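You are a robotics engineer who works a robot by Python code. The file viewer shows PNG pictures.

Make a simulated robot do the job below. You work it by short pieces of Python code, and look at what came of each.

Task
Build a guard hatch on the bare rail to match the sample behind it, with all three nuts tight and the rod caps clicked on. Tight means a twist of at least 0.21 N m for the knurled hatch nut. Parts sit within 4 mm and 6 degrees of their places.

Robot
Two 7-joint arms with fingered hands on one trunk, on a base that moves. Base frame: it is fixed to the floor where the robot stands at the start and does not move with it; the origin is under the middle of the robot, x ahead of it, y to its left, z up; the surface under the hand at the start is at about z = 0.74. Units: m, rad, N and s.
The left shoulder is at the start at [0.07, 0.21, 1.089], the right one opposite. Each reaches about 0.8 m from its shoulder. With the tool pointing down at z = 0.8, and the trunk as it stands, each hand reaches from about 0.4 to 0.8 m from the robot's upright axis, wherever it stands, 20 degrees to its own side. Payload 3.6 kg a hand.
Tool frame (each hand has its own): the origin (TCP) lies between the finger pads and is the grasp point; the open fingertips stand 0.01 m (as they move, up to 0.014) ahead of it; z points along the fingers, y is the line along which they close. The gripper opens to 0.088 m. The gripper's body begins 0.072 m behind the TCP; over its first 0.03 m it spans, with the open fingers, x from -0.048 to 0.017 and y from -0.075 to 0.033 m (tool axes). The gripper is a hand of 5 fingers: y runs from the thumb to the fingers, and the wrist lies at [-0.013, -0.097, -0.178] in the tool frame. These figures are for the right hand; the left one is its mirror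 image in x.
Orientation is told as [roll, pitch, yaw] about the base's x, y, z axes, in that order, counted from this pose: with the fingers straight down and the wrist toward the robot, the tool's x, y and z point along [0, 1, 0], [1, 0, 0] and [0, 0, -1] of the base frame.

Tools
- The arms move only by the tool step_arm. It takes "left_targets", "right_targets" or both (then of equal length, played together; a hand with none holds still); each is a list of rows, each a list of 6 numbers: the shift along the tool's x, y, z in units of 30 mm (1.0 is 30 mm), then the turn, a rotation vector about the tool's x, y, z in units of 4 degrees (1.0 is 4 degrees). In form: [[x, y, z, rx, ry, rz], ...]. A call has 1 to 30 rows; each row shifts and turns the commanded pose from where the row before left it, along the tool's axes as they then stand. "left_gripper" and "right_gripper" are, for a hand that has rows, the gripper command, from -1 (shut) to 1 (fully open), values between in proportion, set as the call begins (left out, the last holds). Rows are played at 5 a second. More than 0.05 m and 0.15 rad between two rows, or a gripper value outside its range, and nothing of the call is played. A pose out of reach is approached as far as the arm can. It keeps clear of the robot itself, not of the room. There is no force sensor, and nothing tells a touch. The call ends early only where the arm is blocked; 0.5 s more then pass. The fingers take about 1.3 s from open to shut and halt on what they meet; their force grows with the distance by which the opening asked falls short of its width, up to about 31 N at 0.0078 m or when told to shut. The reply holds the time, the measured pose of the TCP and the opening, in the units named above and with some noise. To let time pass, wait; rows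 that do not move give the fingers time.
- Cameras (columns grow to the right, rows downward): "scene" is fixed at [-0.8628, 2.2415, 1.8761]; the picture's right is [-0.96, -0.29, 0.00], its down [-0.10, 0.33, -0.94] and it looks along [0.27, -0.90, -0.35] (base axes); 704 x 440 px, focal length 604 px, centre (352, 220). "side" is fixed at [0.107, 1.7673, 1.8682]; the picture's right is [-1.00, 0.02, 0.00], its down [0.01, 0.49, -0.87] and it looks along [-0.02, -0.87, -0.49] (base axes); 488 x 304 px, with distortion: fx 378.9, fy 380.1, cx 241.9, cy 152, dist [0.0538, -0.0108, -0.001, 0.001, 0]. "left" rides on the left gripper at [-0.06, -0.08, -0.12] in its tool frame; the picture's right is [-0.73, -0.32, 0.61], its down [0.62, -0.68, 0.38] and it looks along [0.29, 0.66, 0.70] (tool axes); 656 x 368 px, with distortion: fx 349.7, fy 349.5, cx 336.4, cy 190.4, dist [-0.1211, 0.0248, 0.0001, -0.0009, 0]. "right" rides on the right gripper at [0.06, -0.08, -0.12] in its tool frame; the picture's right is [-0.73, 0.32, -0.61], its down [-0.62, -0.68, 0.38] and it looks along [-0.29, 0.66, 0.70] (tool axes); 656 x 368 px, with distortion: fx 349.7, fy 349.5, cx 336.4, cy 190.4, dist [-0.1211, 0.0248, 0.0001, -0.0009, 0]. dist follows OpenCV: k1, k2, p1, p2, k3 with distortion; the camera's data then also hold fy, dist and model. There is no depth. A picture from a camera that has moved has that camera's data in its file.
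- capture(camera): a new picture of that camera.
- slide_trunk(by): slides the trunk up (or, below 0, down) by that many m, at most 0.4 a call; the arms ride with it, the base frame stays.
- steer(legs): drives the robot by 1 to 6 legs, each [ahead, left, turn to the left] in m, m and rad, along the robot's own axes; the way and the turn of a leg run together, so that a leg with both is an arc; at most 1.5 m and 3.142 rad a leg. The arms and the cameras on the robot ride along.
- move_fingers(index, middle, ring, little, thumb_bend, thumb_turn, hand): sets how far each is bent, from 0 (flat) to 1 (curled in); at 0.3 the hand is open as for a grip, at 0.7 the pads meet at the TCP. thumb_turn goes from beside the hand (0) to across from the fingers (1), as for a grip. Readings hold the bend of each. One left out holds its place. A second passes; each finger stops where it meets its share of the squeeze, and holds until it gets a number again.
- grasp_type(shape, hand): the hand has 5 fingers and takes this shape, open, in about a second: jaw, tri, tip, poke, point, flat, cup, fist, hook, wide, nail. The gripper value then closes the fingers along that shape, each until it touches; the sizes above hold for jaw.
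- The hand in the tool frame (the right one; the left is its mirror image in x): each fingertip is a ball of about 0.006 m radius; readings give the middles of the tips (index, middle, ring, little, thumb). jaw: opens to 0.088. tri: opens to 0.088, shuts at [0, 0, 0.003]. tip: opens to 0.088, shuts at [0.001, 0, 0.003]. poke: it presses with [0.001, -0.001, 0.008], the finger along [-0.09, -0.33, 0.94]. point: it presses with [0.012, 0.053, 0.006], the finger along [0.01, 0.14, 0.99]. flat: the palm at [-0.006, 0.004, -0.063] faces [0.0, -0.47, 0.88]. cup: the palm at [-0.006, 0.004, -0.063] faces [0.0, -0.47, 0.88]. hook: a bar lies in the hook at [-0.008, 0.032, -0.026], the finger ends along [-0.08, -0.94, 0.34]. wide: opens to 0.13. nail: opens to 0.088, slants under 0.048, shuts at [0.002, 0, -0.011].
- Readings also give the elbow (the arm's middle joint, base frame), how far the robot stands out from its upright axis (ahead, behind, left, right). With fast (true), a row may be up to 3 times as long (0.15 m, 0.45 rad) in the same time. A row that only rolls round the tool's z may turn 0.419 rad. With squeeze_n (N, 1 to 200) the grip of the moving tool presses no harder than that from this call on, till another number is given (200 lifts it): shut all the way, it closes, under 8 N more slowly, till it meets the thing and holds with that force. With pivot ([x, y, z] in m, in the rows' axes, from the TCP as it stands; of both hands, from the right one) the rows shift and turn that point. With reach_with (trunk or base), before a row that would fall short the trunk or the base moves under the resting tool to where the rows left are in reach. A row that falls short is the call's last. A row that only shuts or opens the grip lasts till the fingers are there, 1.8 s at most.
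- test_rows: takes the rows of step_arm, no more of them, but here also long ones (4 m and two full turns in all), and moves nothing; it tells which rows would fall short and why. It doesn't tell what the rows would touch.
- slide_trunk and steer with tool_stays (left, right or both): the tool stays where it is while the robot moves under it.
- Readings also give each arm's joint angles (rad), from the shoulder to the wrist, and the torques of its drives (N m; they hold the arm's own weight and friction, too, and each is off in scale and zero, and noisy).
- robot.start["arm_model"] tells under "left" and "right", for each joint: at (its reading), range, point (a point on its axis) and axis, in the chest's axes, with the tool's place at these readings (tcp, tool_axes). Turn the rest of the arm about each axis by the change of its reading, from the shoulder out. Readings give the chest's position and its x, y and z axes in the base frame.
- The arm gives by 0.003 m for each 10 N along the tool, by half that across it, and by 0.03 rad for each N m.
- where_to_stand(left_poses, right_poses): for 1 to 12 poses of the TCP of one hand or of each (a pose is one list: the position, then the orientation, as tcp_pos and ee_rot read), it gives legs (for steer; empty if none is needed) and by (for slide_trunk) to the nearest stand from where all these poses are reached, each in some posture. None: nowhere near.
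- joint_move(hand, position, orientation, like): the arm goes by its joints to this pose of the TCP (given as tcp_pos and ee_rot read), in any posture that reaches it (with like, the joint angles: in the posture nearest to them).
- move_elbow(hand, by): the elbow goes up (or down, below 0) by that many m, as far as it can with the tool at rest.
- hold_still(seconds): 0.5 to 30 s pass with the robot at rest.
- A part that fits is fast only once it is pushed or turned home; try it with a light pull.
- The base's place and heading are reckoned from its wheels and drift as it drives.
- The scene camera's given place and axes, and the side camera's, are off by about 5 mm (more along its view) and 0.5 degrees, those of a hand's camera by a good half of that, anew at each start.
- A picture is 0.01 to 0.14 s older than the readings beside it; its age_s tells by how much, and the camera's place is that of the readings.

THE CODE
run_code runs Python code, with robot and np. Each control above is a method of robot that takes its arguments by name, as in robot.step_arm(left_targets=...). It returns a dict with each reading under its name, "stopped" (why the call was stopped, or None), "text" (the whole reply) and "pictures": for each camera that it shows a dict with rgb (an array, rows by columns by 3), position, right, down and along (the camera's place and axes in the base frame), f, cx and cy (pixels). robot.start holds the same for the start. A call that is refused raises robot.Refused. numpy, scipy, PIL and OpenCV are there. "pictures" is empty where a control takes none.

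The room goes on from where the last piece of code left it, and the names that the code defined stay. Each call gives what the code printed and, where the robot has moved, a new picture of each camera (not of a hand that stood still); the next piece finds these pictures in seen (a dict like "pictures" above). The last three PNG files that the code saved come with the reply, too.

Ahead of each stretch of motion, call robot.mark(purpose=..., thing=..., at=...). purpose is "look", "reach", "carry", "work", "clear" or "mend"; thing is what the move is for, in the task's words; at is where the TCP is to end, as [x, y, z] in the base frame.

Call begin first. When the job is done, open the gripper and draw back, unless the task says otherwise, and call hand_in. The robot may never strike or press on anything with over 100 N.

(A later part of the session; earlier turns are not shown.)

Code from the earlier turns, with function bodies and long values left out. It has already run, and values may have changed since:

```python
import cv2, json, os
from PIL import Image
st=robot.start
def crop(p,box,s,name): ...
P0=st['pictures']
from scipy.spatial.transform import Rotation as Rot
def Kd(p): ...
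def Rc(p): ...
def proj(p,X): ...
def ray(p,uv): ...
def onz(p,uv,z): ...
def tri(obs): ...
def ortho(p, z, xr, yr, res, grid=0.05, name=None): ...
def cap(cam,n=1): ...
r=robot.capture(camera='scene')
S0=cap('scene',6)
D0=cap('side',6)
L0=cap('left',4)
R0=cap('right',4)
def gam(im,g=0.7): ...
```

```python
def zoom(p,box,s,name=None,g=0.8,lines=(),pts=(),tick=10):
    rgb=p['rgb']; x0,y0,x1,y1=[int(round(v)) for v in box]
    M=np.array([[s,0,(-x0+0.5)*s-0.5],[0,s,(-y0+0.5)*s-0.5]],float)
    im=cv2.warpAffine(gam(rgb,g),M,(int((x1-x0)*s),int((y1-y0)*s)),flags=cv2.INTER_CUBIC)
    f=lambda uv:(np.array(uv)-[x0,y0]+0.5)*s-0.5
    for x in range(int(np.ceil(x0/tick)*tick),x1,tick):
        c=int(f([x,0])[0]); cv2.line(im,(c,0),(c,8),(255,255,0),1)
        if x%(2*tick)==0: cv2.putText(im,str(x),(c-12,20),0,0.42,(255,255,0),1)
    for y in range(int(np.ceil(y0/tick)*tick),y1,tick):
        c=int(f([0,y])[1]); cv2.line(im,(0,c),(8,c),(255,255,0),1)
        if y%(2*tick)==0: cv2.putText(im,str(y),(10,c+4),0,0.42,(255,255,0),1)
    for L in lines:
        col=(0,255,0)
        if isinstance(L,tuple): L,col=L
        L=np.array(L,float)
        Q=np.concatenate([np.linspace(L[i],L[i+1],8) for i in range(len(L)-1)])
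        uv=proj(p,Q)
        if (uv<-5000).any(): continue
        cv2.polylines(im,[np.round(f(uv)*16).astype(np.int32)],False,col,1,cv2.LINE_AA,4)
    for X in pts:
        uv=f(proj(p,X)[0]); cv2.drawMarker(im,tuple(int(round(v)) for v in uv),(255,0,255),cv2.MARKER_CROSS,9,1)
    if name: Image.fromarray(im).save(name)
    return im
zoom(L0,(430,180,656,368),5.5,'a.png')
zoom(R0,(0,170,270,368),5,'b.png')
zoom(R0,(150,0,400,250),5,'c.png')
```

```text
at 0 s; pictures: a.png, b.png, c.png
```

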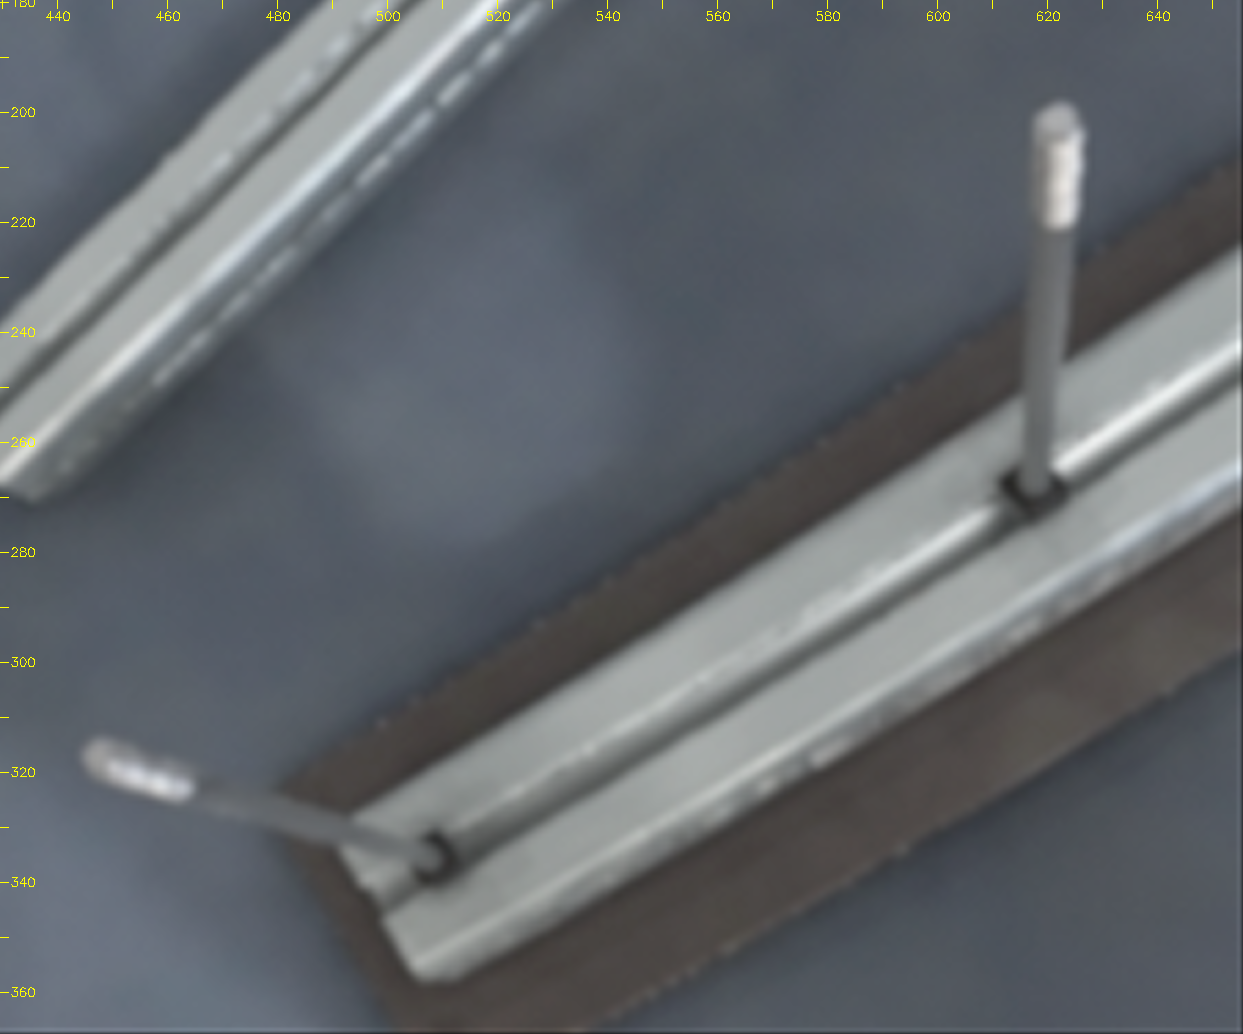

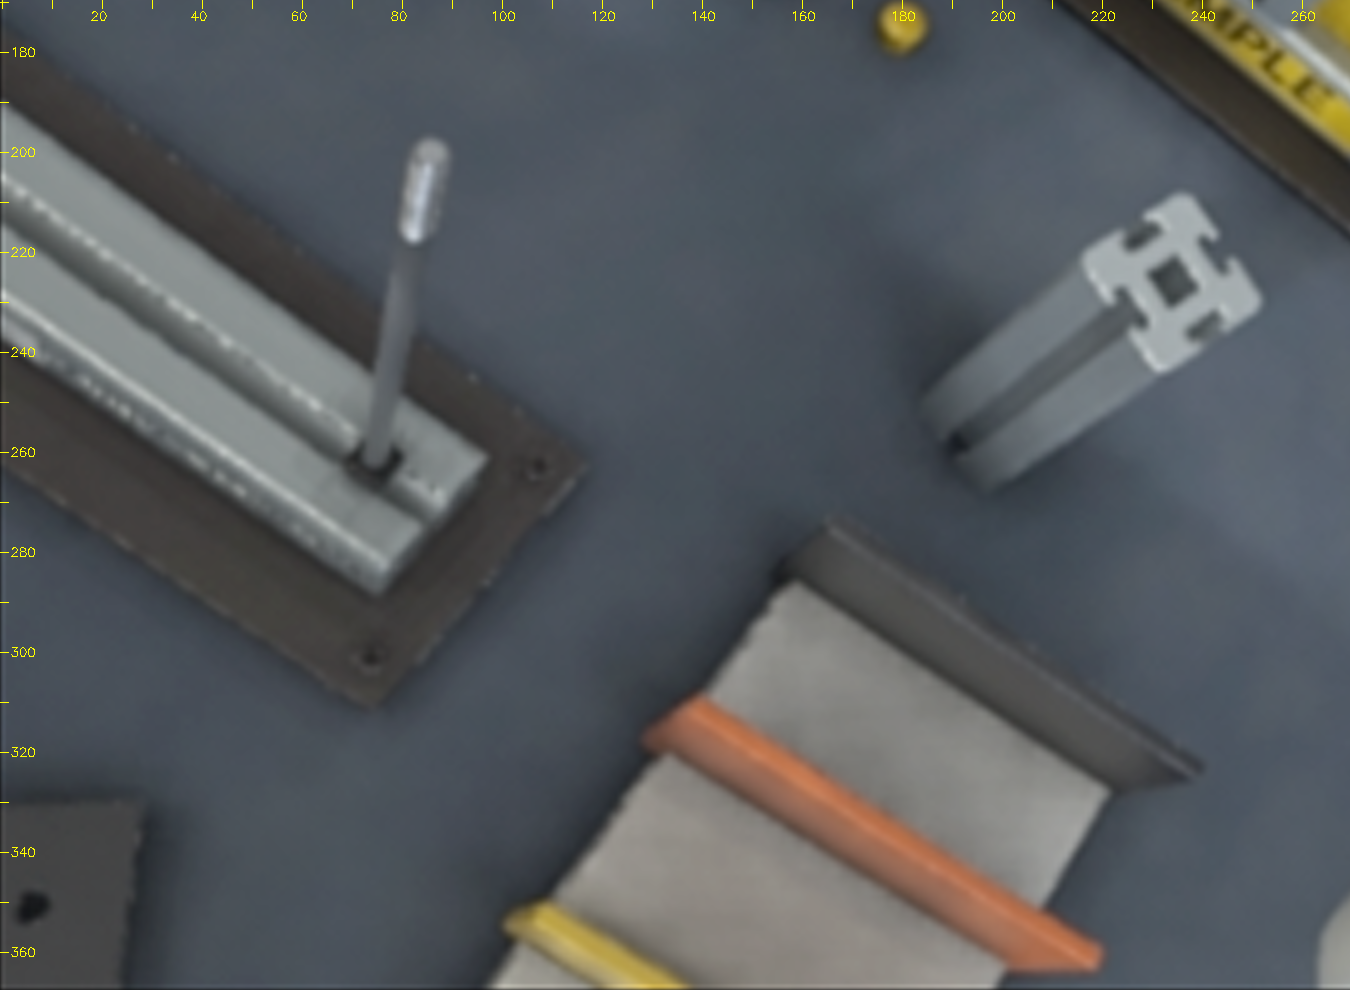

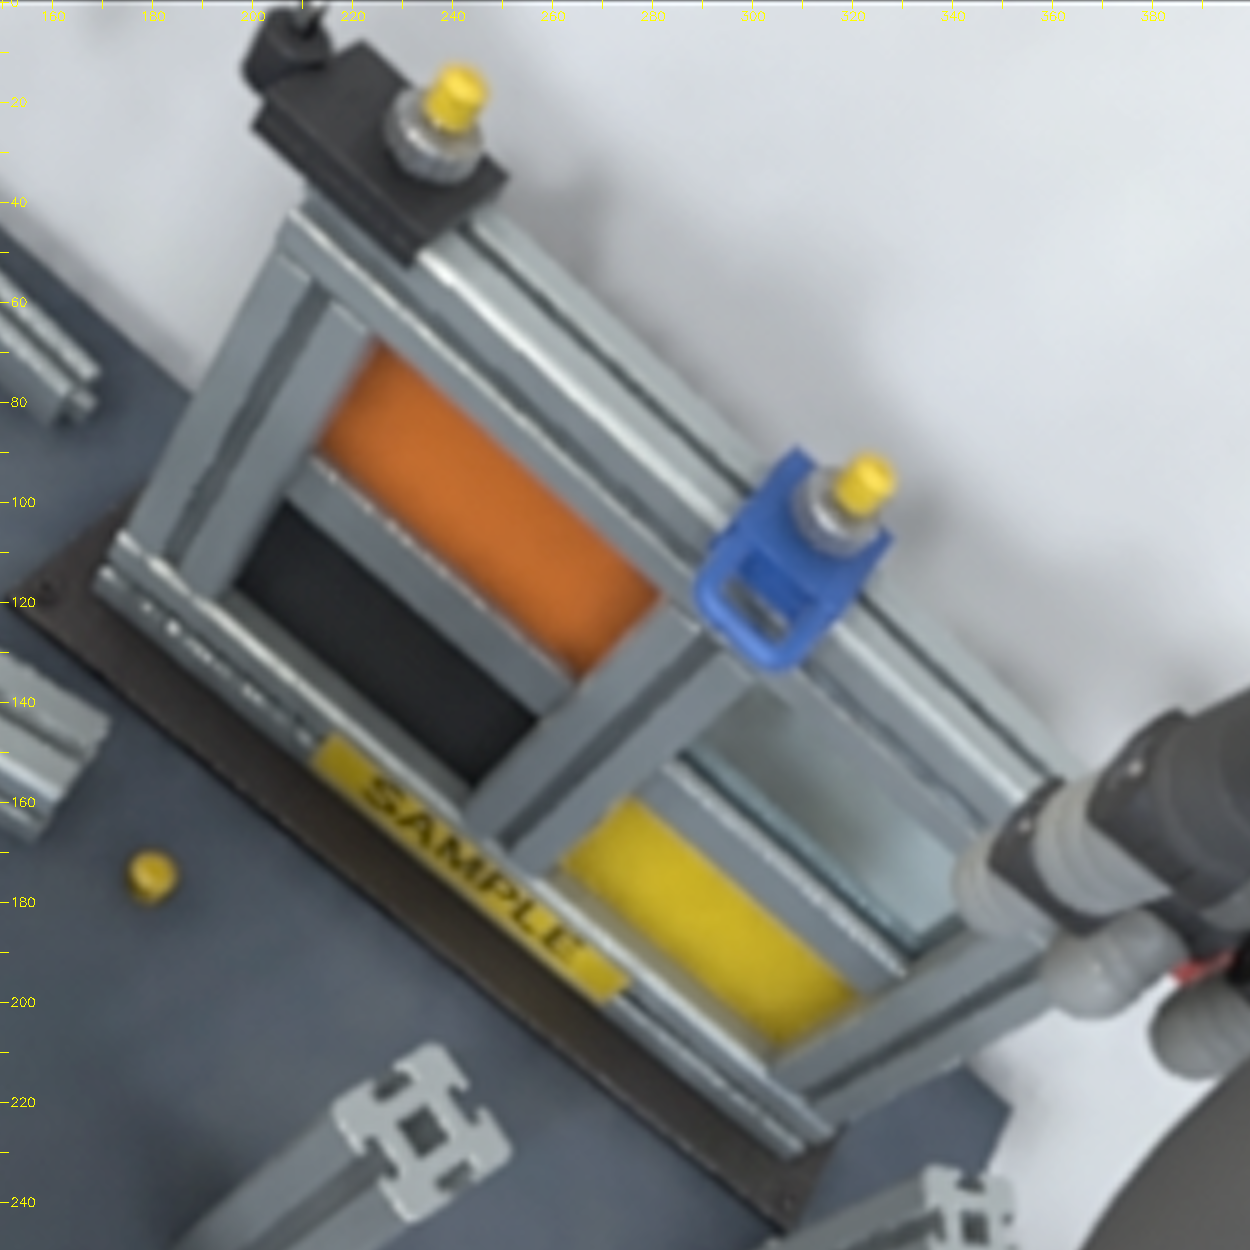

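```python
S=lambda x,y:(150+(x+.5)/8-.5,160+(y+.5)/8-.5)
D=lambda x,y:(120+(x+.5)/12-.5,105+(y+.5)/12-.5)
for n,o in {
 'tipL':[(L0,(447.8,317.2)),(S0,S(362,428)),(D0,D(459,450))],
 'baseL':[(L0,(508,335.3)),(S0,S(404,822)),(D0,D(516,930))],
 'tipM':[(L0,(621.7,201.5)),(S0,S(516,332)),(D0,D(531,280))],
 'baseM':[(L0,(617.8,268.5)),(S0,S(553,710)),(D0,D(577,734))],
 'tipR':[(R0,(85.7,200.3)),(S0,S(655,250))],
 'baseR':[(R0,(74.6,261.5)),(S0,S(688,602)),(D0,D(633,560))],
 'postB':[(R0,(233.8,226)),(S0,S(582,358)),(D0,D(400,255))],
 'postC':[(R0,(344,245)),(S0,S(578,262)),(D0,D(258,110))],
 'cap3':[(R0,(180,174)),(L0,(604,96)),(S0,S(371,632))],
 'scap1':[(R0,(241.5,16.5)),(S0,S(118,220))],
 'scap2':[(R0,(323.5,94)),(S0,S(266,147))],
 'orangeTL':[(R0,(139.5,309)),(S0,S(783,510)),(D0,D(693,392))],
 'orangeTR':[(R0,(219.5,361)),(S0,S(868,448)),(D0,D(720,298))],
 }.items(): print(n,*tri(o))
crop(gam(S0['rgb']),(130,230,420,440),4,'a.png')
crop(gam(D0['rgb']),(150,100,330,304),5,'b.png')
```

```text
tipL [0.4745 0.152  1.0192] [array([ 2.7, -0.6]), array([-1.6, -0.1]), array([ 1.1, -0.1])]
baseL [0.4739 0.1528 0.7918] [array([ 2.4, -0.3]), array([-2. ,  0.2]), array([ 1.3, -0.3])]
tipM [ 0.4734 -0.0118  1.0169] [array([ 1.5, -1.6]), array([-1.1,  0.5]), array([ 0.8, -0.4])]
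baseM [ 0.4721 -0.0098  0.7899] [array([ 1.2, -1.7]), array([-1.7,  0.5]), array([ 1.4, -0.4])]
tipR [ 0.4713 -0.1699  1.0213] [array([-2.7,  7.2]), array([-1.3, -0.4])]
baseR [ 0.4719 -0.1694  0.7942] [array([-0.6,  4.4]), array([-2.3,  0.7]), array([ 0.8, -0.8])]
postB [ 0.6028 -0.3042  0.8937] [array([-2.2,  4.9]), array([-1.3,  0.3]), array([-0.2, -0.8])]
postC [ 0.7045 -0.4817  0.8926] [array([0.4, 2.3]), array([-1.7,  0.3]), array([ 0.8, -0.4])]
cap3 [ 0.6996 -0.1916  0.746 ] [array([-1.7,  4. ]), array([-0.7, -0.2]), array([-1.2, -0.6])]
scap1 [ 0.7976 -0.1238  1.0259] [array([-2.1,  3.1]), array([-0.7, -0.9])]
scap2 [ 0.7945 -0.2809  1.0265] [array([-1.8,  2.6]), array([-0.6, -0.7])]
orangeTL [ 0.4578 -0.2747  0.8235] [array([-1.3,  7.3]), array([-2. , -0.6]), array([0.1, 0.4])]
orangeTR [ 0.4604 -0.4076  0.8139] [array([0.2, 3.5]), array([-1.3,  0.1]), array([ 0.3, -0. ])]
at 0 s; pictures: a.png, b.png
```

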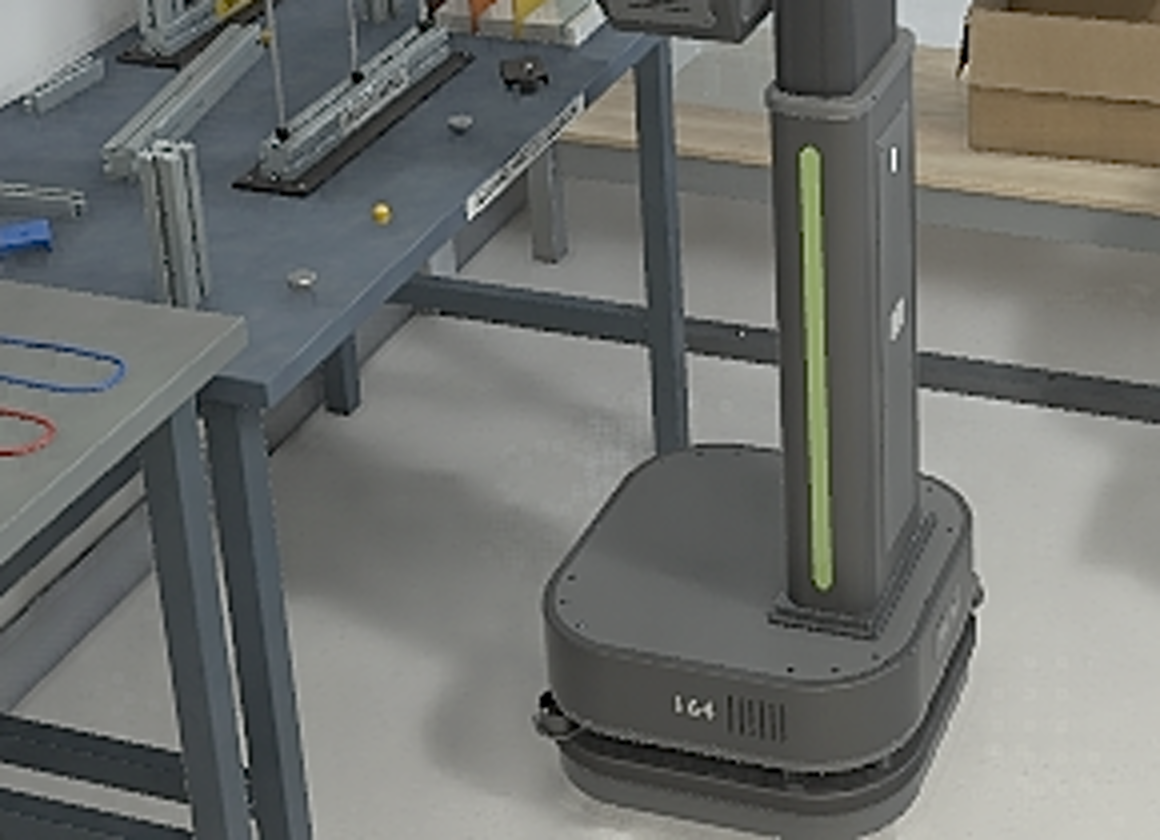

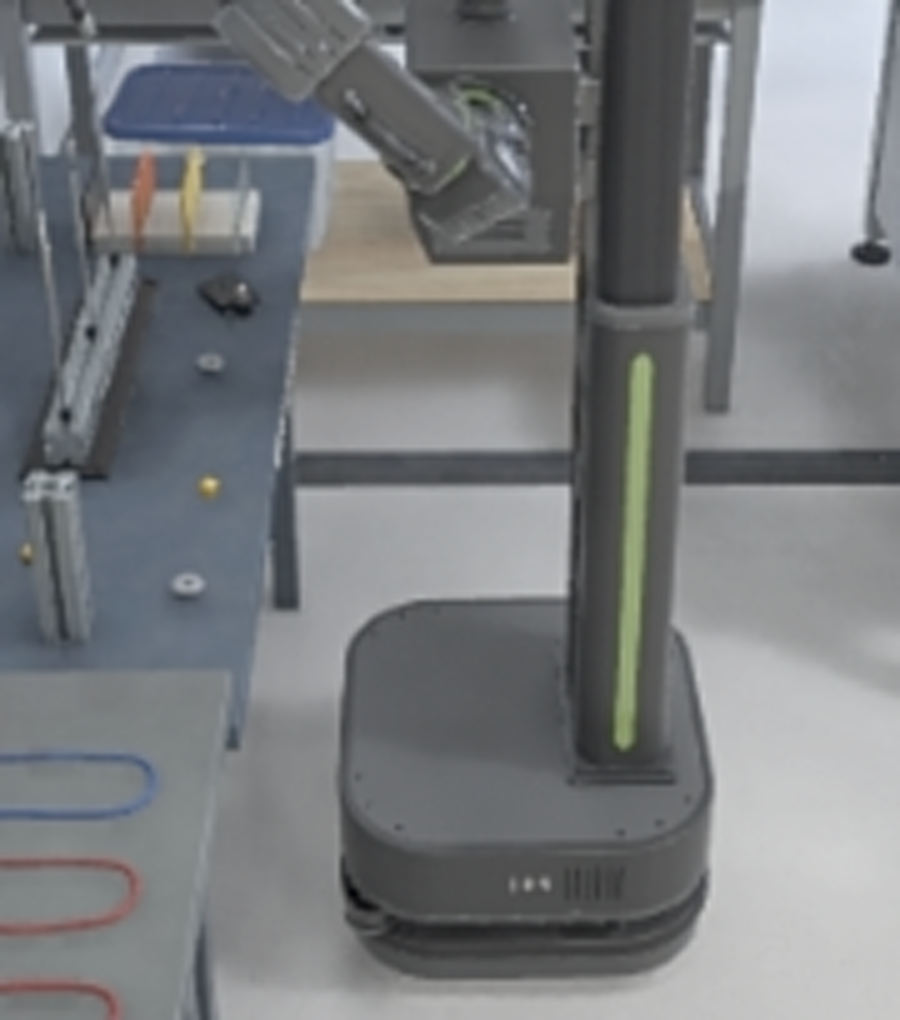

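```python
from scipy.optimize import least_squares
R00=np.array([[0,1,0],[1,0,0],[0,0,-1.]]).T
def rpy2R(rpy): return Rot.from_euler('xyz',rpy).as_matrix()@R00
def R2rpy(R): return Rot.from_matrix(R@R00.T).as_euler('xyz')
def rv(v): return Rot.from_rotvec(np.array(v,float)).as_matrix()
deg=np.pi/180
def Rx(a): return rv([a*deg,0,0])
def Ry(a): return rv([0,a*deg,0])
def Rz(a): return rv([0,0,a*deg])
AM=st['arm_model']
def fk(h,q,jac=False):
    m=AM[h]; R=np.eye(3); t=np.zeros(3); P=[];A=[]
    for i in range(7):
        a=np.array(m['axis'][i]);a/=np.linalg.norm(a); p=np.array(m['point'][i])
        P.append(R@p+t);A.append(R@a)
        th=q[i]-m['at'][i]; K=np.array([[0,-a[2],a[1]],[a[2],0,-a[0]],[-a[1],a[0],0]])
        Ri=np.eye(3)+np.sin(th)*K+(1-np.cos(th))*K@K
        t=R@(p-Ri@p)+t; R=R@Ri
    x=R@np.array(m['tcp'])+t; Rt=R@np.array(m['tool_axes']).T
    if jac:
        J=np.array([np.r_[np.cross(A[i],x-P[i]),A[i]] for i in range(7)]).T
        return x,Rt,J,np.array(P)
    return x,Rt,np.array(P)
def ik(h,x,R,q0,chest=(0,0,1.089),it=80,center=0.02):
    rg=np.array(AM[h]['range']); q=np.array(q0,float); xt=np.array(x)-chest
    mid=rg.mean(1); hw=(rg[:,1]-rg[:,0])/2
    for k in range(it):
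        xc,Rcu,J,P=fk(h,q,True)
        e=np.r_[xt-xc,0.3*Rot.from_matrix(R@Rcu.T).as_rotvec()]; J=J.copy(); J[3:]*=0.3
        u=(q-mid)/hw
        W=1/(1+20*np.clip(abs(u)-0.9,0,1)*10)
        Jp=(J*W).T@np.linalg.inv((J*W)@J.T+1e-4*np.eye(6))
        dq=Jp@e
        if k<it-15: dq+=(np.eye(7)-np.linalg.pinv(J)@J)@(-center*8*u**5/hw)
        n=abs(dq).max()
        if n>0.3: dq*=0.3/n
        q=np.clip(q+dq,rg[:,0],rg[:,1])
        if center==0 and np.linalg.norm(e)<1e-5: break
    xc,Rcu,P=fk(h,q)
    err=np.linalg.norm(np.r_[xt-xc,0.3*Rot.from_matrix(R@Rcu.T).as_rotvec()])
    marg=np.minimum(q-rg[:,0],rg[:,1]-q)
    return q,err,marg,P+chest
Q0={h:np.array(AM[h]['at']) for h in('left','right')}
for h in Q0:
    print(h,fk(h,Q0[h])[0]); 
    print(np.round(fk(h,np.zeros(7))[2],3),fk(h,np.zeros(7))[0],np.round(fk(h,np.zeros(7))[1],2))
    print(np.round(fk(h,np.zeros(7),True)[2][3:].T,2))
```

```text
left [0.4649 0.1311 0.1147]
[[ 0.068  0.143  0.   ]
 [ 0.068  0.211  0.   ]
 [ 0.068  0.211 -0.092]
 [ 0.098  0.211 -0.307]
 [ 0.069  0.211 -0.4  ]
 [ 0.069  0.211 -0.598]
 [ 0.069  0.211 -0.653]] [ 0.0398  0.1978 -0.7982] [[-0.   0.8 -0.6]
 [ 1.  -0.  -0. ]
 [-0.  -0.6 -0.8]]
[[ 0. -1.  0.]
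 [ 1. -0.  0.]
 [-0.  0.  1.]
 [ 0. -1.  0.]
 [-0.  0.  1.]
 [ 0. -1.  0.]
 [-0.  0.  1.]]
right [ 0.4454 -0.2935  0.1361]
[[ 0.068 -0.142  0.   ]
 [ 0.068 -0.21   0.   ]
 [ 0.068 -0.21  -0.092]
 [ 0.098 -0.21  -0.306]
 [ 0.069 -0.21  -0.4  ]
 [ 0.069 -0.21  -0.598]
 [ 0.069 -0.21  -0.652]] [ 0.0397 -0.1975 -0.7979] [[-0.   0.8 -0.6]
 [ 1.  -0.  -0. ]
 [-0.  -0.6 -0.8]]
[[ 0. -1.  0.]
 [-1. -0. -0.]
 [ 0. -0. -1.]
 [ 0. -1.  0.]
 [ 0. -0. -1.]
 [ 0. -1.  0.]
 [ 0. -0. -1.]]
at 0 s; pictures: none, as the robot has not moved
```

```python
ps=[robot.capture(camera='right')['pictures']['right'] for i in range(8)]
print(np.std([p['position'] for p in ps],0),np.std([p['along'] for p in ps],0), np.std([p['rgb'].astype(float) for p in ps],0).mean())
print(np.mean([p['position'] for p in ps],0),P0['right']['position'])
def TR(h,yaw=0,tilt=0,pitch=0):
    # tilt>0: body leans to the hand's own (little finger) side; pitch>0: fingers point forward
    s=1 if h=='right' else -1
    return Rz(yaw)@Ry(-pitch)@Rx(s*tilt)@R00
poses=[('pA','left',(0.43,0.43,0.87),TR('left',0,35)),('pA up','left',(0.475,0.152,1.16),TR('left',0,35)),('pA dn','left',(0.475,0.152,0.92),TR('left',0,35)),
('pB','right',(0.60,-0.30,0.87),TR('right',-20,35)),('pB up','right',(0.475,-0.01,1.16),TR('right',0,35)),('pB dn','right',(0.475,-0.01,0.92),TR('right',0,35)),
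('pC','right',(0.70,-0.48,0.87),TR('right',-30,35)),('pC up','right',(0.475,-0.17,1.16),TR('right',0,35)),
('clear','right',(0.34,-0.34,0.80),TR('right')),('panL up','right',(0.475,0.085,1.01),TR('right')),('panL dn','right',(0.475,0.085,0.83),TR('right')),
('cb1','left',(0.70,0.30,0.75),TR('left',-90)),('cb2l','left',(0.855,0.015,0.75),TR('left')),('cb2r','right',(0.855,0.015,0.75),TR('right')),
('rail','left',(0.68,0.03,0.765),TR('left',8)),('hinge','right',(0.335,-0.16,0.75),TR('right',30)),('blue','left',(0.67,0.375,0.75),TR('left',-60)),('red','left',(0.81,0.47,0.75),TR('left',20)),
('nut1','left',(0.335,0.37,0.745),TR('left')),('nut2','right',(0.355,-0.01,0.745),TR('right',30)),('cap','left',(0.33,0.22,0.745),TR('left')),('nutM','right',(0.475,-0.01,1.0),TR('right')),('nutM+','right',(0.475,-0.01,1.0),TR('right',90)),('nutM-','right',(0.475,-0.01,1.0),TR('right',-40))]
qs={'left':np.array([0.3,0.5,0,1.5,0,0,0]),'right':np.array([0.3,0.5,0,1.5,0,0,0])}
def best(h,x,R,chest):
    o=[]
    for q0 in (qs[h],Q0[h],[0.3,1.2,-0.8 if h=='left' else 0.8,1.5,1.5,-0.8,0]):
        q,e,m,P=ik(h,x,R,q0,chest,it=60)
        o.append((m.min() if e<0.002 else -e,q))
    return max(o,key=lambda a:a[0])
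cfg=[(0,1.089),(0,1.2),(0,1.3),(0.08,1.2),(0.08,1.3),(0.16,1.089),(0.16,1.2),(0.16,1.3),(0.22,1.1),(0.22,1.2)]
print(' '*8,cfg)
for n,h,x,R in poses:
    print('%-8s'%n,'  '.join('%9.2f'%best(h,x,R,np.array([bx,0,cz]))[0] for bx,cz in cfg))
```

```text
[0. 0. 0.] [0. 0. 0.] 3.971309598076446
[ 0.3705 -0.2353  1.3443] [ 0.3705 -0.2353  1.3443]
         [(0, 1.089), (0, 1.2), (0, 1.3), (0.08, 1.2), (0.08, 1.3), (0.16, 1.089), (0.16, 1.2), (0.16, 1.3), (0.22, 1.1), (0.22, 1.2)]
pA            0.60       0.61       0.69       0.45       0.57       0.35       0.34       0.28       0.19       0.32
pA up         0.28       0.34       0.28       0.06      -0.01       0.08      -0.09      -0.15      -0.03      -0.16
pA dn         0.29       0.40       0.62       0.13       0.37      -0.15      -0.05       0.18      -0.26      -0.13
pB            0.48       0.55       0.68       0.51       0.65       0.23       0.42       0.69       0.08       0.26
pB up         0.31       0.32       0.28       0.09       0.02       0.12      -0.08      -0.13      -0.01      -0.15
pB dn         0.27       0.28       0.44       0.16       0.39      -0.13      -0.03       0.21      -0.26      -0.10
pC            0.50      -0.02      -0.06       0.58       0.37       0.65       0.81       0.89       0.51       0.64
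pC up         0.45       0.35       0.29       0.07       0.00       0.10      -0.08      -0.13      -0.02      -0.15
clear         0.04       0.29       0.61       0.15       0.43      -0.10       0.09       0.30      -0.08       0.05
panL up      -0.20       0.26       0.21      -0.18       0.18      -0.20      -0.14       0.10      -0.18      -0.10
panL dn       0.23       0.00       0.22       0.00       0.19      -0.07       0.04       0.21      -0.03       0.09
cb1          -0.08      -0.11      -0.15      -0.05      -0.09       0.35       0.31      -0.04       0.48       0.53
cb2l         -0.12      -0.16      -0.20      -0.09      -0.13       0.41      -0.02      -0.07       0.44       0.46
cb2r         -0.13      -0.17      -0.21      -0.10      -0.14       0.23      -0.03      -0.08       0.22       0.28
rail          0.43      -0.00      -0.05       0.42       0.36       0.23       0.25       0.42       0.17       0.14
hinge         0.03       0.35       0.72       0.20       0.58      -0.15       0.12       0.36      -0.08       0.08
blue         -0.03      -0.07      -0.11      -0.01      -0.06       0.54       0.59      -0.00       0.67       0.62
red          -0.10      -0.14      -0.17      -0.07      -0.12       0.77      -0.01      -0.06       0.77       0.80
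nut1          0.20       0.50       0.81       0.37       0.71       0.00       0.33       0.57       0.04       0.34
nut2          0.05       0.29       0.55       0.37       0.56      -0.03       0.28       0.53      -0.03       0.27
cap          -0.01       0.31       0.64       0.19       0.58      -0.12       0.14       0.48      -0.08       0.16
nutM         -0.06       0.26       0.19      -0.10       0.15      -0.08      -0.13      -0.01      -0.15      -0.10
nutM+         0.29       0.37       0.45       0.39       0.45       0.20       0.15       0.24      -0.00      -0.03
nutM-        -0.17      -0.18      -0.12      -0.18      -0.11      -0.17      -0.16      -0.08      -0.17      -0.11
at 0 s; pictures: none, as the robot has not moved
```

```python
from scipy.spatial.transform import Slerp
from scipy.interpolate import CubicSpline
last=dict(st)
CMD={h:[np.array(st[h+'_tcp_pos']),rpy2R(st[h+'_ee_rot'])] for h in('left','right')}
def meas(h): return np.array(last[h+'_tcp_pos']),rpy2R(last[h+'_ee_rot'])
def dense(start,wps,blend=0.04):
    # polyline through poses, corners rounded
    X=[start[0]]+[np.array(w[0],float) for w in wps]; Rs=[start[1]]
    for w in wps: Rs.append(w[1] if w[1] is not None else Rs[-1])
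    L=[max(np.linalg.norm(X[i+1]-X[i]),0.33*np.linalg.norm(Rot.from_matrix(Rs[i].T@Rs[i+1]).as_rotvec()),1e-5) for i in range(len(X)-1)]
    s=np.r_[0,np.cumsum(L)]; sl=Slerp(s,Rot.from_matrix(Rs)); X=np.array(X)
    def lin(t):
        t=min(max(t,0),s[-1]); return np.array([np.interp(t,s,X[:,k]) for k in range(3)]),sl(t)
    bs=[0]+[min(blend,L[i-1]*0.5,L[i]*0.5) for i in range(1,len(X)-1)]+[0]
    def f(t):
        for i in range(1,len(X)-1):
            b=bs[i]
            if b>0 and abs(t-s[i])<b:
                u=(t-s[i]+b)/(2*b); a,ra=lin(s[i]-b+u*b); c,rc=lin(s[i]+u*b)
                return a+(c-a)*u,(ra*Rot.from_rotvec((ra.inv()*rc).as_rotvec()*u)).as_matrix()
        x,r=lin(t); return x,r.as_matrix()
    return f,s[-1]
def prof(n,ramp=2.0):
    t=(np.arange(n)+0.5); v=np.minimum(1,np.minimum(t,n-t)/ramp); return np.cumsum(v)/v.sum()
def nrows(Ltot,step,ramp=2.0):
    n=1
    while np.diff(np.r_[0,prof(n,ramp)]).max()*Ltot>step: n+=1
    return n
def mkrows(start,poses):
    x,R=start; rows=[]
    for x2,R2 in poses:
        rows.append(list(R.T@(x2-x)/0.03)+list(Rot.from_matrix(R.T@R2).as_rotvec()/(4*deg))); x,R=x2,R2
    return [[float(v) for v in r] for r in rows]
def plan(left=None,right=None,step=0.04,blend=0.04,n=None,ramp=2.0):
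    W={h:w for h,w in(('left',left),('right',right)) if w is not None}
    F={h:dense(CMD[h],w,blend) for h,w in W.items()}
    if n is None: n=max(nrows(F[h][1],step,ramp) for h in F)
    return {h:[F[h][0](u*F[h][1]) for u in prof(n,ramp)] for h in F}
def test(left=None,right=None,**k):
    PP=plan(left,right,**k)
    r=robot.test_rows(**{h+'_targets':mkrows(CMD[h],PP[h]) for h in PP}); print(len(list(PP.values())[0]),'rows:',r['text']); return r
def report(hs=('left','right')):
    for h in hs:
        x,R=meas(h)
        print(h,'pos',x,'rpy',np.round(np.array(last[h+'_ee_rot'])/deg,1),'w',last[h+'_width'],'| meas-cmd mm',np.round((x-CMD[h][0])*1000,1),'deg',np.round(Rot.from_matrix(R@CMD[h][1].T).as_rotvec()/deg,2),'q',last[h+'_joint angles'],'elb',last[h+'_elbow'])
LOG=[]
def upd(r):
    global last
    last={**last,**{k:v for k,v in r.items() if k!='pictures'}}; LOG.append(last)
    if r.get('stopped'): print('STOPPED:',r['stopped'])
    return r
def play(PP,lg=None,rg=None,quiet=False,**kw):
    n=len(list(PP.values())[0]); i=0
    while i<n:
        m=min(30,n-i)
        a={h+'_targets':mkrows(CMD[h],PP[h][i:i+m]) for h in PP}
        if i==0:
            if lg is not None: a['left_gripper']=float(lg)
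            if rg is not None: a['right_gripper']=float(rg)
        r=upd(robot.step_arm(**a,**kw))
        for h in PP: CMD[h]=list(PP[h][i+m-1])
        if r.get('stopped'):
            print(r['text'][:700])
            for h in PP: CMD[h]=list(meas(h))
            break
        i+=m
    if not quiet: print('t',last['time_s'],'chest',last['chest position']); report(PP.keys())
    return r
def go(left=None,right=None,lg=None,rg=None,step=0.04,blend=0.04,n=None,ramp=2.0,quiet=False,**kw):
    return play(plan(left,right,step,blend,n,ramp),lg,rg,quiet,**kw)
def grip(h,g,rows=1,**kw):
    return play({h:[tuple(CMD[h])]*rows},**{('lg' if h=='left' else 'rg'):g},**kw)
def gw(w): return w/0.088*2-1
def campose(h,x,R):
    s=1 if h=='right' else -1
    p=dict(P0[h]); xs,Rs_=np.array(st[h+'_tcp_pos']),rpy2R(st[h+'_ee_rot'])
    p['position']=x+R@np.array([0.06*s,-0.08,-0.12])
    for k in('right','down','along'): p[k]=R@Rs_.T@P0[h][k]
    return p
Sx=lambda x,y:(70+(x+.5)/7-.5,240+(y+.5)/7-.5)
print(tri([(S0,Sx(708,190)),(D0,(50+(661+.5)/6-.5,80+(700+.5)/6-.5))]))
wl=[((0.42,0.40,1.04),TR('left',0,20))]
wr=[((0.50,-0.20,1.14),TR('right',45,0,10))]
test(wl,wr)
print(proj(campose('right',np.array(wr[0][0]),wr[0][1]),[[0.474,0.152,1.017],[0.474,0.152,1.17],[0.474,0.152,0.79],[0.474,-0.01,1.017],[0.474,-0.17,1.017],[0.6,-0.3,0.89]]))
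print(proj(campose('left',np.array(wl[0][0]),wl[0][1]),[[0.43,0.43,0.89],[0.43,0.43,0.74],[0.49,0.33,0.74],[0.6,0.5,0.74],[0.474,0.152,1.017]]))
```

```text
(array([0.4425, 0.3978, 0.8819]), [array([-0.3,  0.5]), array([ 0.2, -0.5])])
10 rows: every row is in reach
left fingertips at the last pose, as now bent (base frame): [[0.468, 0.396, 1.041], [0.469, 0.409, 1.035], [0.469, 0.423, 1.033], [0.467, 0.441, 1.044], [0.369, 0.401, 1.04]]
right fingertips at the last pose, as now bent (base frame): [[0.53, -0.161, 1.148], [0.541, -0.17, 1.148], [0.55, -0.18, 1.151], [0.556, -0.193, 1.166], [0.464, -0.233, 1.132]]
[[ 110.7258  -21.5792]
 [ 170.3852 -182.4791]
 [  66.6333  116.9018]
 [ 125.9531   97.5308]
 [ 161.0496  289.9918]
 [ 273.9827  425.5584]]
[[364.3111 342.336 ]
 [398.2692 371.4064]
 [449.8382 288.4058]
 [304.3198 276.5623]
 [666.2062  23.5498]]
at 0 s; pictures: scene, side
```

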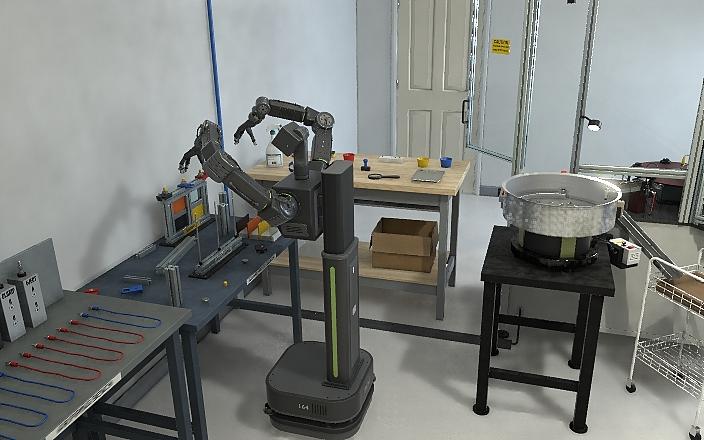

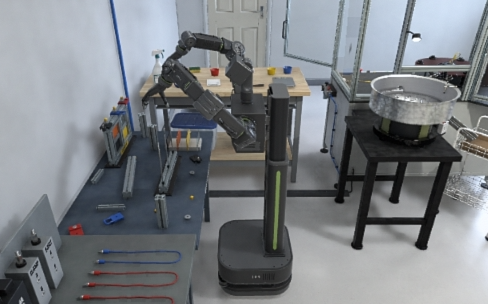

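```python
for x,R in [((0.39,0.44,1.05),TR('left',0,20)),((0.40,0.46,1.02),TR('left',0,30)),((0.43,0.47,0.97),TR('left',0,35))]:
    print(np.round(proj(campose('left',np.array(x),R),[[0.44,0.41,0.89],[0.44,0.41,0.74],[0.49,0.33,0.74],[0.6,0.5,0.74],[0.474,0.152,1.017],[0.474,0.152,0.79]])).tolist())
for x,R in [((0.50,-0.15,1.12),TR('right',60,0,30)),((0.52,-0.15,1.12),TR('right',70,0,35)),((0.52,-0.15,1.10),TR('right',60,15,30)),((0.54,-0.14,1.10),TR('right',60,25,25)),((0.55,-0.14,1.10),TR('right',50,35,20))]:
    c=campose('right',np.array(x),R)
    print(c['position'],np.round(proj(c,[[0.474,0.152,1.017],[0.474,0.152,1.17],[0.474,0.152,0.79],[0.474,-0.01,1.017],[0.474,-0.01,0.79]])).tolist(), ik('right',x,R,Q0['right'])[1:3])
```

```text
[[411.0, 273.0], [430.0, 320.0], [466.0, 258.0], [325.0, 251.0], [666.0, -1.0], [597.0, 181.0]]
[[408.0, 274.0], [409.0, 333.0], [448.0, 271.0], [299.0, 253.0], [682.0, 25.0], [583.0, 205.0]]
[[432.0, 278.0], [412.0, 349.0], [456.0, 281.0], [287.0, 253.0], [-10000.0, -10000.0], [605.0, 214.0]]
[ 0.3834 -0.232   1.1839] [[145.0, 89.0], [231.0, -29.0], [59.0, 224.0], [145.0, 187.0], [39.0, 340.0]] (np.float64(2.6740626441035233e-16), array([0.3618, 0.5463, 1.5116, 0.6058, 0.356 , 0.8255, 2.378 ]))
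[ 0.4177 -0.2557  1.1724] [[158.0, 120.0], [243.0, 11.0], [65.0, 251.0], [139.0, 198.0], [22.0, 362.0]] (np.float64(1.0885381227294955e-16), array([0.1565, 0.4972, 1.3717, 0.7967, 0.0472, 0.6793, 1.9708]))
[ 0.4292 -0.2535  1.1738] [[169.0, 122.0], [225.0, -7.0], [116.0, 266.0], [165.0, 201.0], [100.0, 373.0]] (np.float64(2.642091077339243e-16), array([0.1307, 0.4561, 1.4015, 0.856 , 0.0377, 0.6095, 2.1509]))
[ 0.4722 -0.25    1.1877] [[183.0, 137.0], [214.0, -0.0], [158.0, 280.0], [169.0, 218.0], [144.0, 384.0]] (np.float64(8.28984746782531e-09), array([0.0064, 0.3024, 1.3016, 1.1123, 0.    , 0.3822, 2.2264]))
[ 0.4876 -0.245   1.1973] [[158.0, 153.0], [154.0, 8.0], [168.0, 296.0], [156.0, 241.0], [175.0, 400.0]] (np.float64(0.0014883415437548402), array([0.    , 0.2775, 1.3142, 1.161 , 0.    , 0.3845, 2.4185]))
at 0 s; pictures: none, as the robot has not moved
```

```python
robot.mark(purpose='reach',thing='left post',at=[0.44,0.41,0.87])
r=upd(robot.grasp_type(shape='tri',hand='left')); print(r['left_fingertips'],r['left_bend'],r['left_width'])
wl=[((0.40,0.44,1.05),TR('left',0,20))]
wr=[((0.50,-0.16,1.13),TR('right',60,0,30))]
r=robot.test_rows(**{h+'_targets':mkrows(CMD[h],v) for h,v in plan(wl,wr).items()}); print(r['text'][:300])
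if 'every row is in reach' in r['text']:
    go(wl,wr)
    L1=cap('left',4);R1=cap('right',4)
    zoom(L1,(0,0,656,368),2,'a.png',tick=20); zoom(R1,(0,0,656,368),2,'b.png',tick=20)
```

```text
[[-0.0071, 0.0491, 0.0022], [0.0067, 0.0493, 0.0031], [0.021, -0.0051, -0.0417], [0.0308, -0.0085, -0.0471], [0.0, -0.0498, 0.0011]] [0.31, 0.3, 0.92, 0.92, 0.3, 0.97] 0.0863
left hand would fall short: row 9, 10, 11, 12 (row 9: joint 1, 6 at its end (1 is at the shoulder); short by 0.029 m and 0.035 rad; another posture of the arm reaches the last pose; with reach_with the robot looks for a place from which the rows are in reach)
left fingertips at the last pose, as now
at 1 s; pictures: scene, side
```

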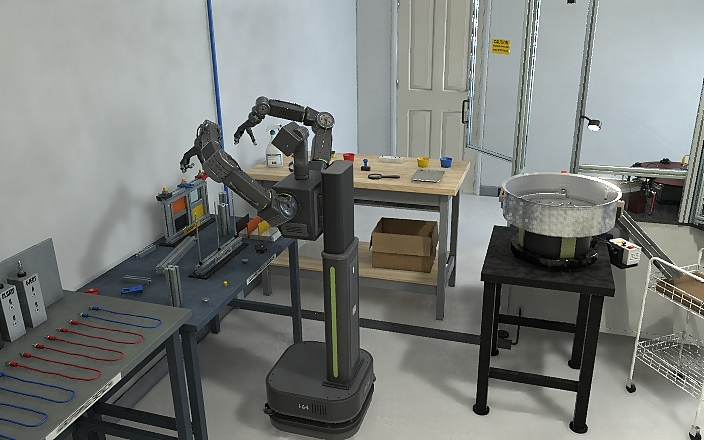

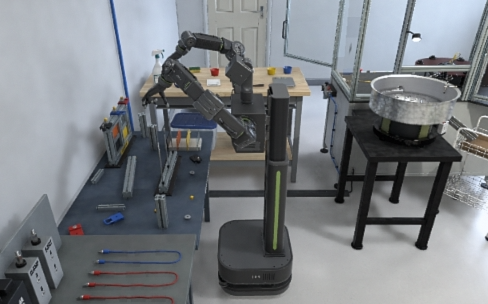

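```python
rng=np.random.default_rng(0)
def chest(): return np.array(last['chest position'])
def fam(h,x,R,ch=None,n=14):
    ch=chest() if ch is None else ch
    rg=np.array(AM[h]['range']); out=[]
    for k in range(n):
        q,e,m,P=ik(h,x,R,rg[:,0]+(rg[:,1]-rg[:,0])*(0.15+0.7*rng.random(7)),ch,it=120)
        if e<0.002 and all(abs(q-o[0]).max()>0.3 for o in out): out.append((q,m.min(),P[3]))
    return sorted(out,key=lambda o:-o[1])
for x,R in [((0.40,0.44,1.05),TR('left',0,20)),((0.44,0.41,0.87),TR('left',0,35)),((0.474,0.152,1.16),TR('left',0,35)),((0.474,0.152,0.92),TR('left',0,35))]:
    print(x)
    for o in fam('left',x,R): print('   ',np.round(o[0],2),round(o[1],2),o[2])
print(last['left_joint angles'])
for wl in ([((0.40,0.44,1.05),TR('left',0,20))],[((0.42,0.44,1.04),TR('left',0,25))],[((0.43,0.42,1.03),TR('left',0,20))]):
    test(wl)
```

```text
(0.4, 0.44, 1.05)
    [ 0.82  1.96 -0.66  1.87  2.16 -1.01  0.11] 0.41 [0.0134 0.5015 1.1731]
    [ 1.18  1.84 -0.87  1.87  2.   -1.16  0.2 ] 0.26 [0.0228 0.5124 1.1288]
    [ 2.69  0.12  2.09  1.87 -1.96 -1.2  -1.52] 0.21 [0.2138 0.2728 1.3547]
    [ 1.52  1.78 -1.13  1.87 -1.23  1.25 -2.9 ] 0.1 [0.0316 0.5159 1.1034]
    [-0.8   1.38  1.34  1.87 -1.35  1.41 -2.85] 0.0 [0.052  0.5169 1.0624]
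    [-0.8   1.38  1.34  1.87  1.79 -1.41  0.29] 0.0 [0.0521 0.5169 1.0625]
(0.44, 0.41, 0.87)
    [ 1.49  1.69 -1.76  1.78  2.24 -0.66 -0.13] 0.63 [0.0606 0.5184 1.0847]
    [-0.24  2.01 -0.48  1.78  0.24  0.49  2.13] 0.55 [0.1227 0.4936 1.1989]
    [-0.46  1.21  0.5   1.78  1.82 -0.98  0.08] 0.43 [0.0515 0.5026 0.9932]
    [ 0.67  1.71 -1.04  1.78  2.43 -0.58 -0.26] 0.43 [0.0699 0.5177 1.1132]
    [ 2.31  0.48  2.43  1.78 -1.7  -1.11 -1.74] 0.13 [0.2796 0.3695 1.2497]
    [2.32 0.5  2.44 1.78 1.42 1.09 1.41] 0.12 [0.2756 0.3732 1.2511]
(0.474, 0.152, 1.16)
    [-0.45  2.13  0.92  1.99  2.01 -0.85  1.09] 0.44 [0.165  0.4588 1.2451]
    [ 2.17  1.1  -1.58  1.99 -1.36  1.12 -1.94] 0.3 [0.2056 0.4711 1.1822]
    [ 2.16  1.1  -1.56  1.99  1.78 -1.12  1.2 ] 0.29 [0.2066 0.4711 1.1808]
(0.474, 0.152, 0.92)
    [-0.78  2.13  0.51  2.24  0.85 -0.34  1.89] 0.27 [0.2115 0.4623 1.1965]
    [ 0.86  1.17 -0.88  2.24  1.09 -0.94  1.24] 0.27 [0.1892 0.4839 1.0121]
    [ 1.59  1.25 -1.71  2.24 -2.05  0.69 -1.72] 0.27 [0.1954 0.4919 1.0882]
    [ 1.14  1.23 -1.2   2.24  1.1  -0.83  1.32] 0.27 [0.1915 0.4902 1.0454]
    [ 1.48  1.25 -1.58  2.24  1.09 -0.72  1.39] 0.27 [0.1944 0.4921 1.0778]
    [-0.59  2.54  0.14  2.24  2.57  0.25  0.42] 0.03 [0.2347 0.3815 1.2857]
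[2.611, 0.66, -1.925, 1.77, 1.855, -1.412, 1.031]
11 rows: left hand would fall short: row 8, 9, 10 (row 8: joint 1, 6 at its end (1 is at the shoulder); short by 0.02 m and 0.017 rad; another posture of the arm reaches the last pose; with reach_with the robot looks for a place from which the rows are in reach)
left fingertips at the last pose, as now bent (base frame): [[0.448, 0.434, 1.051], [0.449, 0.447, 1.046], [0.393, 0.475, 1.083], [0.391, 0.486, 1.084], [0.349, 0.441, 1.05]]
11 rows: every row is in reach
left fingertips at the last pose, as now bent (base frame): [[0.468, 0.434, 1.042], [0.469, 0.446, 1.035], [0.413, 0.478, 1.07], [0.411, 0.489, 1.07], [0.369, 0.441, 1.04]]
11 rows: every row is in reach
left fingertips at the last pose, as now bent (base frame): [[0.478, 0.414, 1.032], [0.479, 0.427, 1.026], [0.423, 0.455, 1.063], [0.421, 0.466, 1.065], [0.379, 0.421, 1.03]]
at 1 s; pictures: scene, side
```

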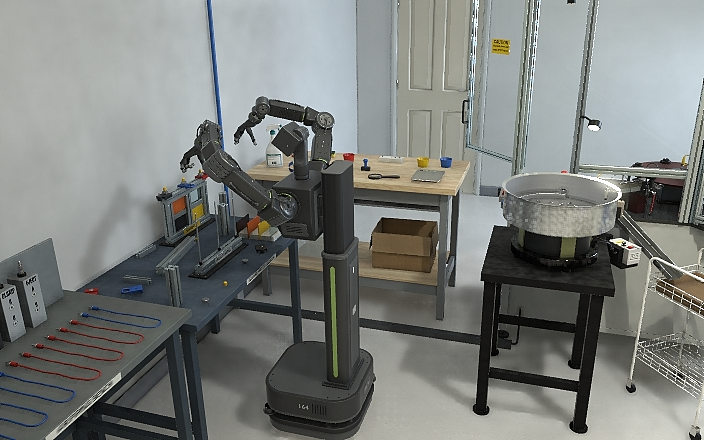

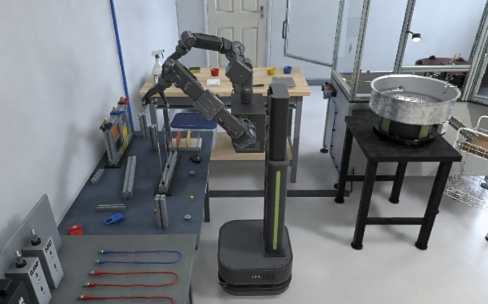

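```python
def tseq(**W):
    a={h+'_targets':mkrows(CMD[h],[(np.array(w[0],float),w[1]) for w in ws]) for h,ws in W.items()}
    r=robot.test_rows(**a); t=r['text']; print(t.split('\n')[0] if 'fingertips' in t else t); return t.startswith('every')
T35=TR('left',0,35)
tseq(left=[((0.42,0.44,1.04),TR('left',0,25)),((0.44,0.45,0.93),T35),((0.44,0.41,0.87),T35),((0.44,0.40,1.0),T35),((0.46,0.3,1.17),T35),((0.474,0.152,1.17),T35),((0.474,0.152,0.92),T35),((0.474,0.22,1.02),T35)])
TB=TR('right',0,35)
tseq(right=[((0.50,-0.16,1.13),TR('right',60,0,30)),((0.58,-0.35,0.98),TR('right',-20,35)),((0.6,-0.3,0.87),TR('right',-20,35)),((0.6,-0.3,1.1),TR('right',-10,35)),((0.474,-0.01,1.17),TB),((0.474,-0.01,0.92),TB),((0.474,-0.08,1.06),TB),((0.66,-0.5,0.98),TR('right',-30,35)),((0.70,-0.48,0.87),TR('right',-30,35)),((0.474,-0.17,1.17),TB),((0.474,-0.17,0.92),TB)])
```

```text
every row is in reach
right hand would fall short: row 9, 10 (row 9: joint 1, 5 at its end (1 is at the shoulder); short by 0.068 m and 0.0 rad; another posture of the arm reaches the last pose; with reach_with the robot looks for a place from which the rows are in reach)
at 1 s; pictures: scene, side
```

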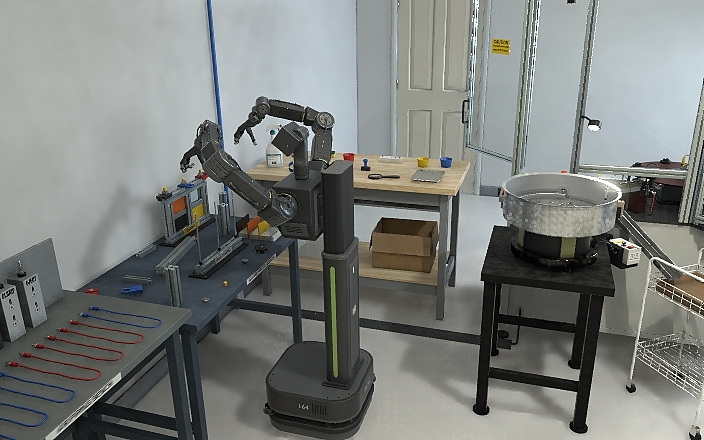

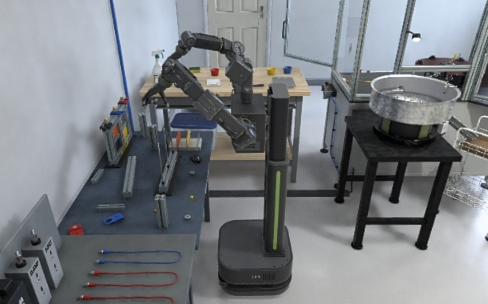

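```python
robot.mark(purpose='reach',thing='left post',at=[0.44,0.41,0.87])
wl=[((0.42,0.44,1.04),TR('left',0,25))]
wr=[((0.50,-0.16,1.13),TR('right',60,0,30))]
r=robot.test_rows(**{h+'_targets':mkrows(CMD[h],v) for h,v in plan(wl,wr).items()}); print(r['text'][:300])
if 'every row is in reach' in r['text']:
    go(wl,wr)
    L1=cap('left',4);R1=cap('right',4)
    zoom(L1,(0,0,656,368),2,'a.png',tick=20); zoom(R1,(0,0,656,368),2,'b.png',tick=20)
```

```text
every row is in reach
left fingertips at the last pose, as now bent (base frame): [[0.468, 0.434, 1.042], [0.469, 0.446, 1.035], [0.413, 0.478, 1.07], [0.411, 0.489, 1.071], [0.369, 0.441, 1.04]]
right fingertips at the last pose, as now bent (base frame): [[0.517, -0.119, 1.155], [0.53, -0.124, 1.1
t 4.7 chest [0.0013, 0.001, 1.0915]
left pos [0.4166 0.4409 1.0413] rpy [-24.8  -0.1   0. ] w 0.0863 | meas-cmd mm [-3.4  0.9  1.3] deg [ 0.19 -0.11  0.  ] q [2.461, 1.754, -1.974, 1.806, 1.834, -1.361, 0.267] elb [0.0603, 0.5169, 1.0619]
right pos [ 0.4994 -0.1585  1.1324] rpy [  0.  -29.7  59.9] w 0.0879 | meas-cmd mm [-0.6  1.5  2.4] deg [-0.28  0.16 -0.13] q [-0.742, 2.004, 1.038, 1.897, 2.519, -0.63, -0.621] elb [0.1813, -0.4753, 1.192]
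at 5 s; pictures: scene, right, left, side, a.png, b.png
```

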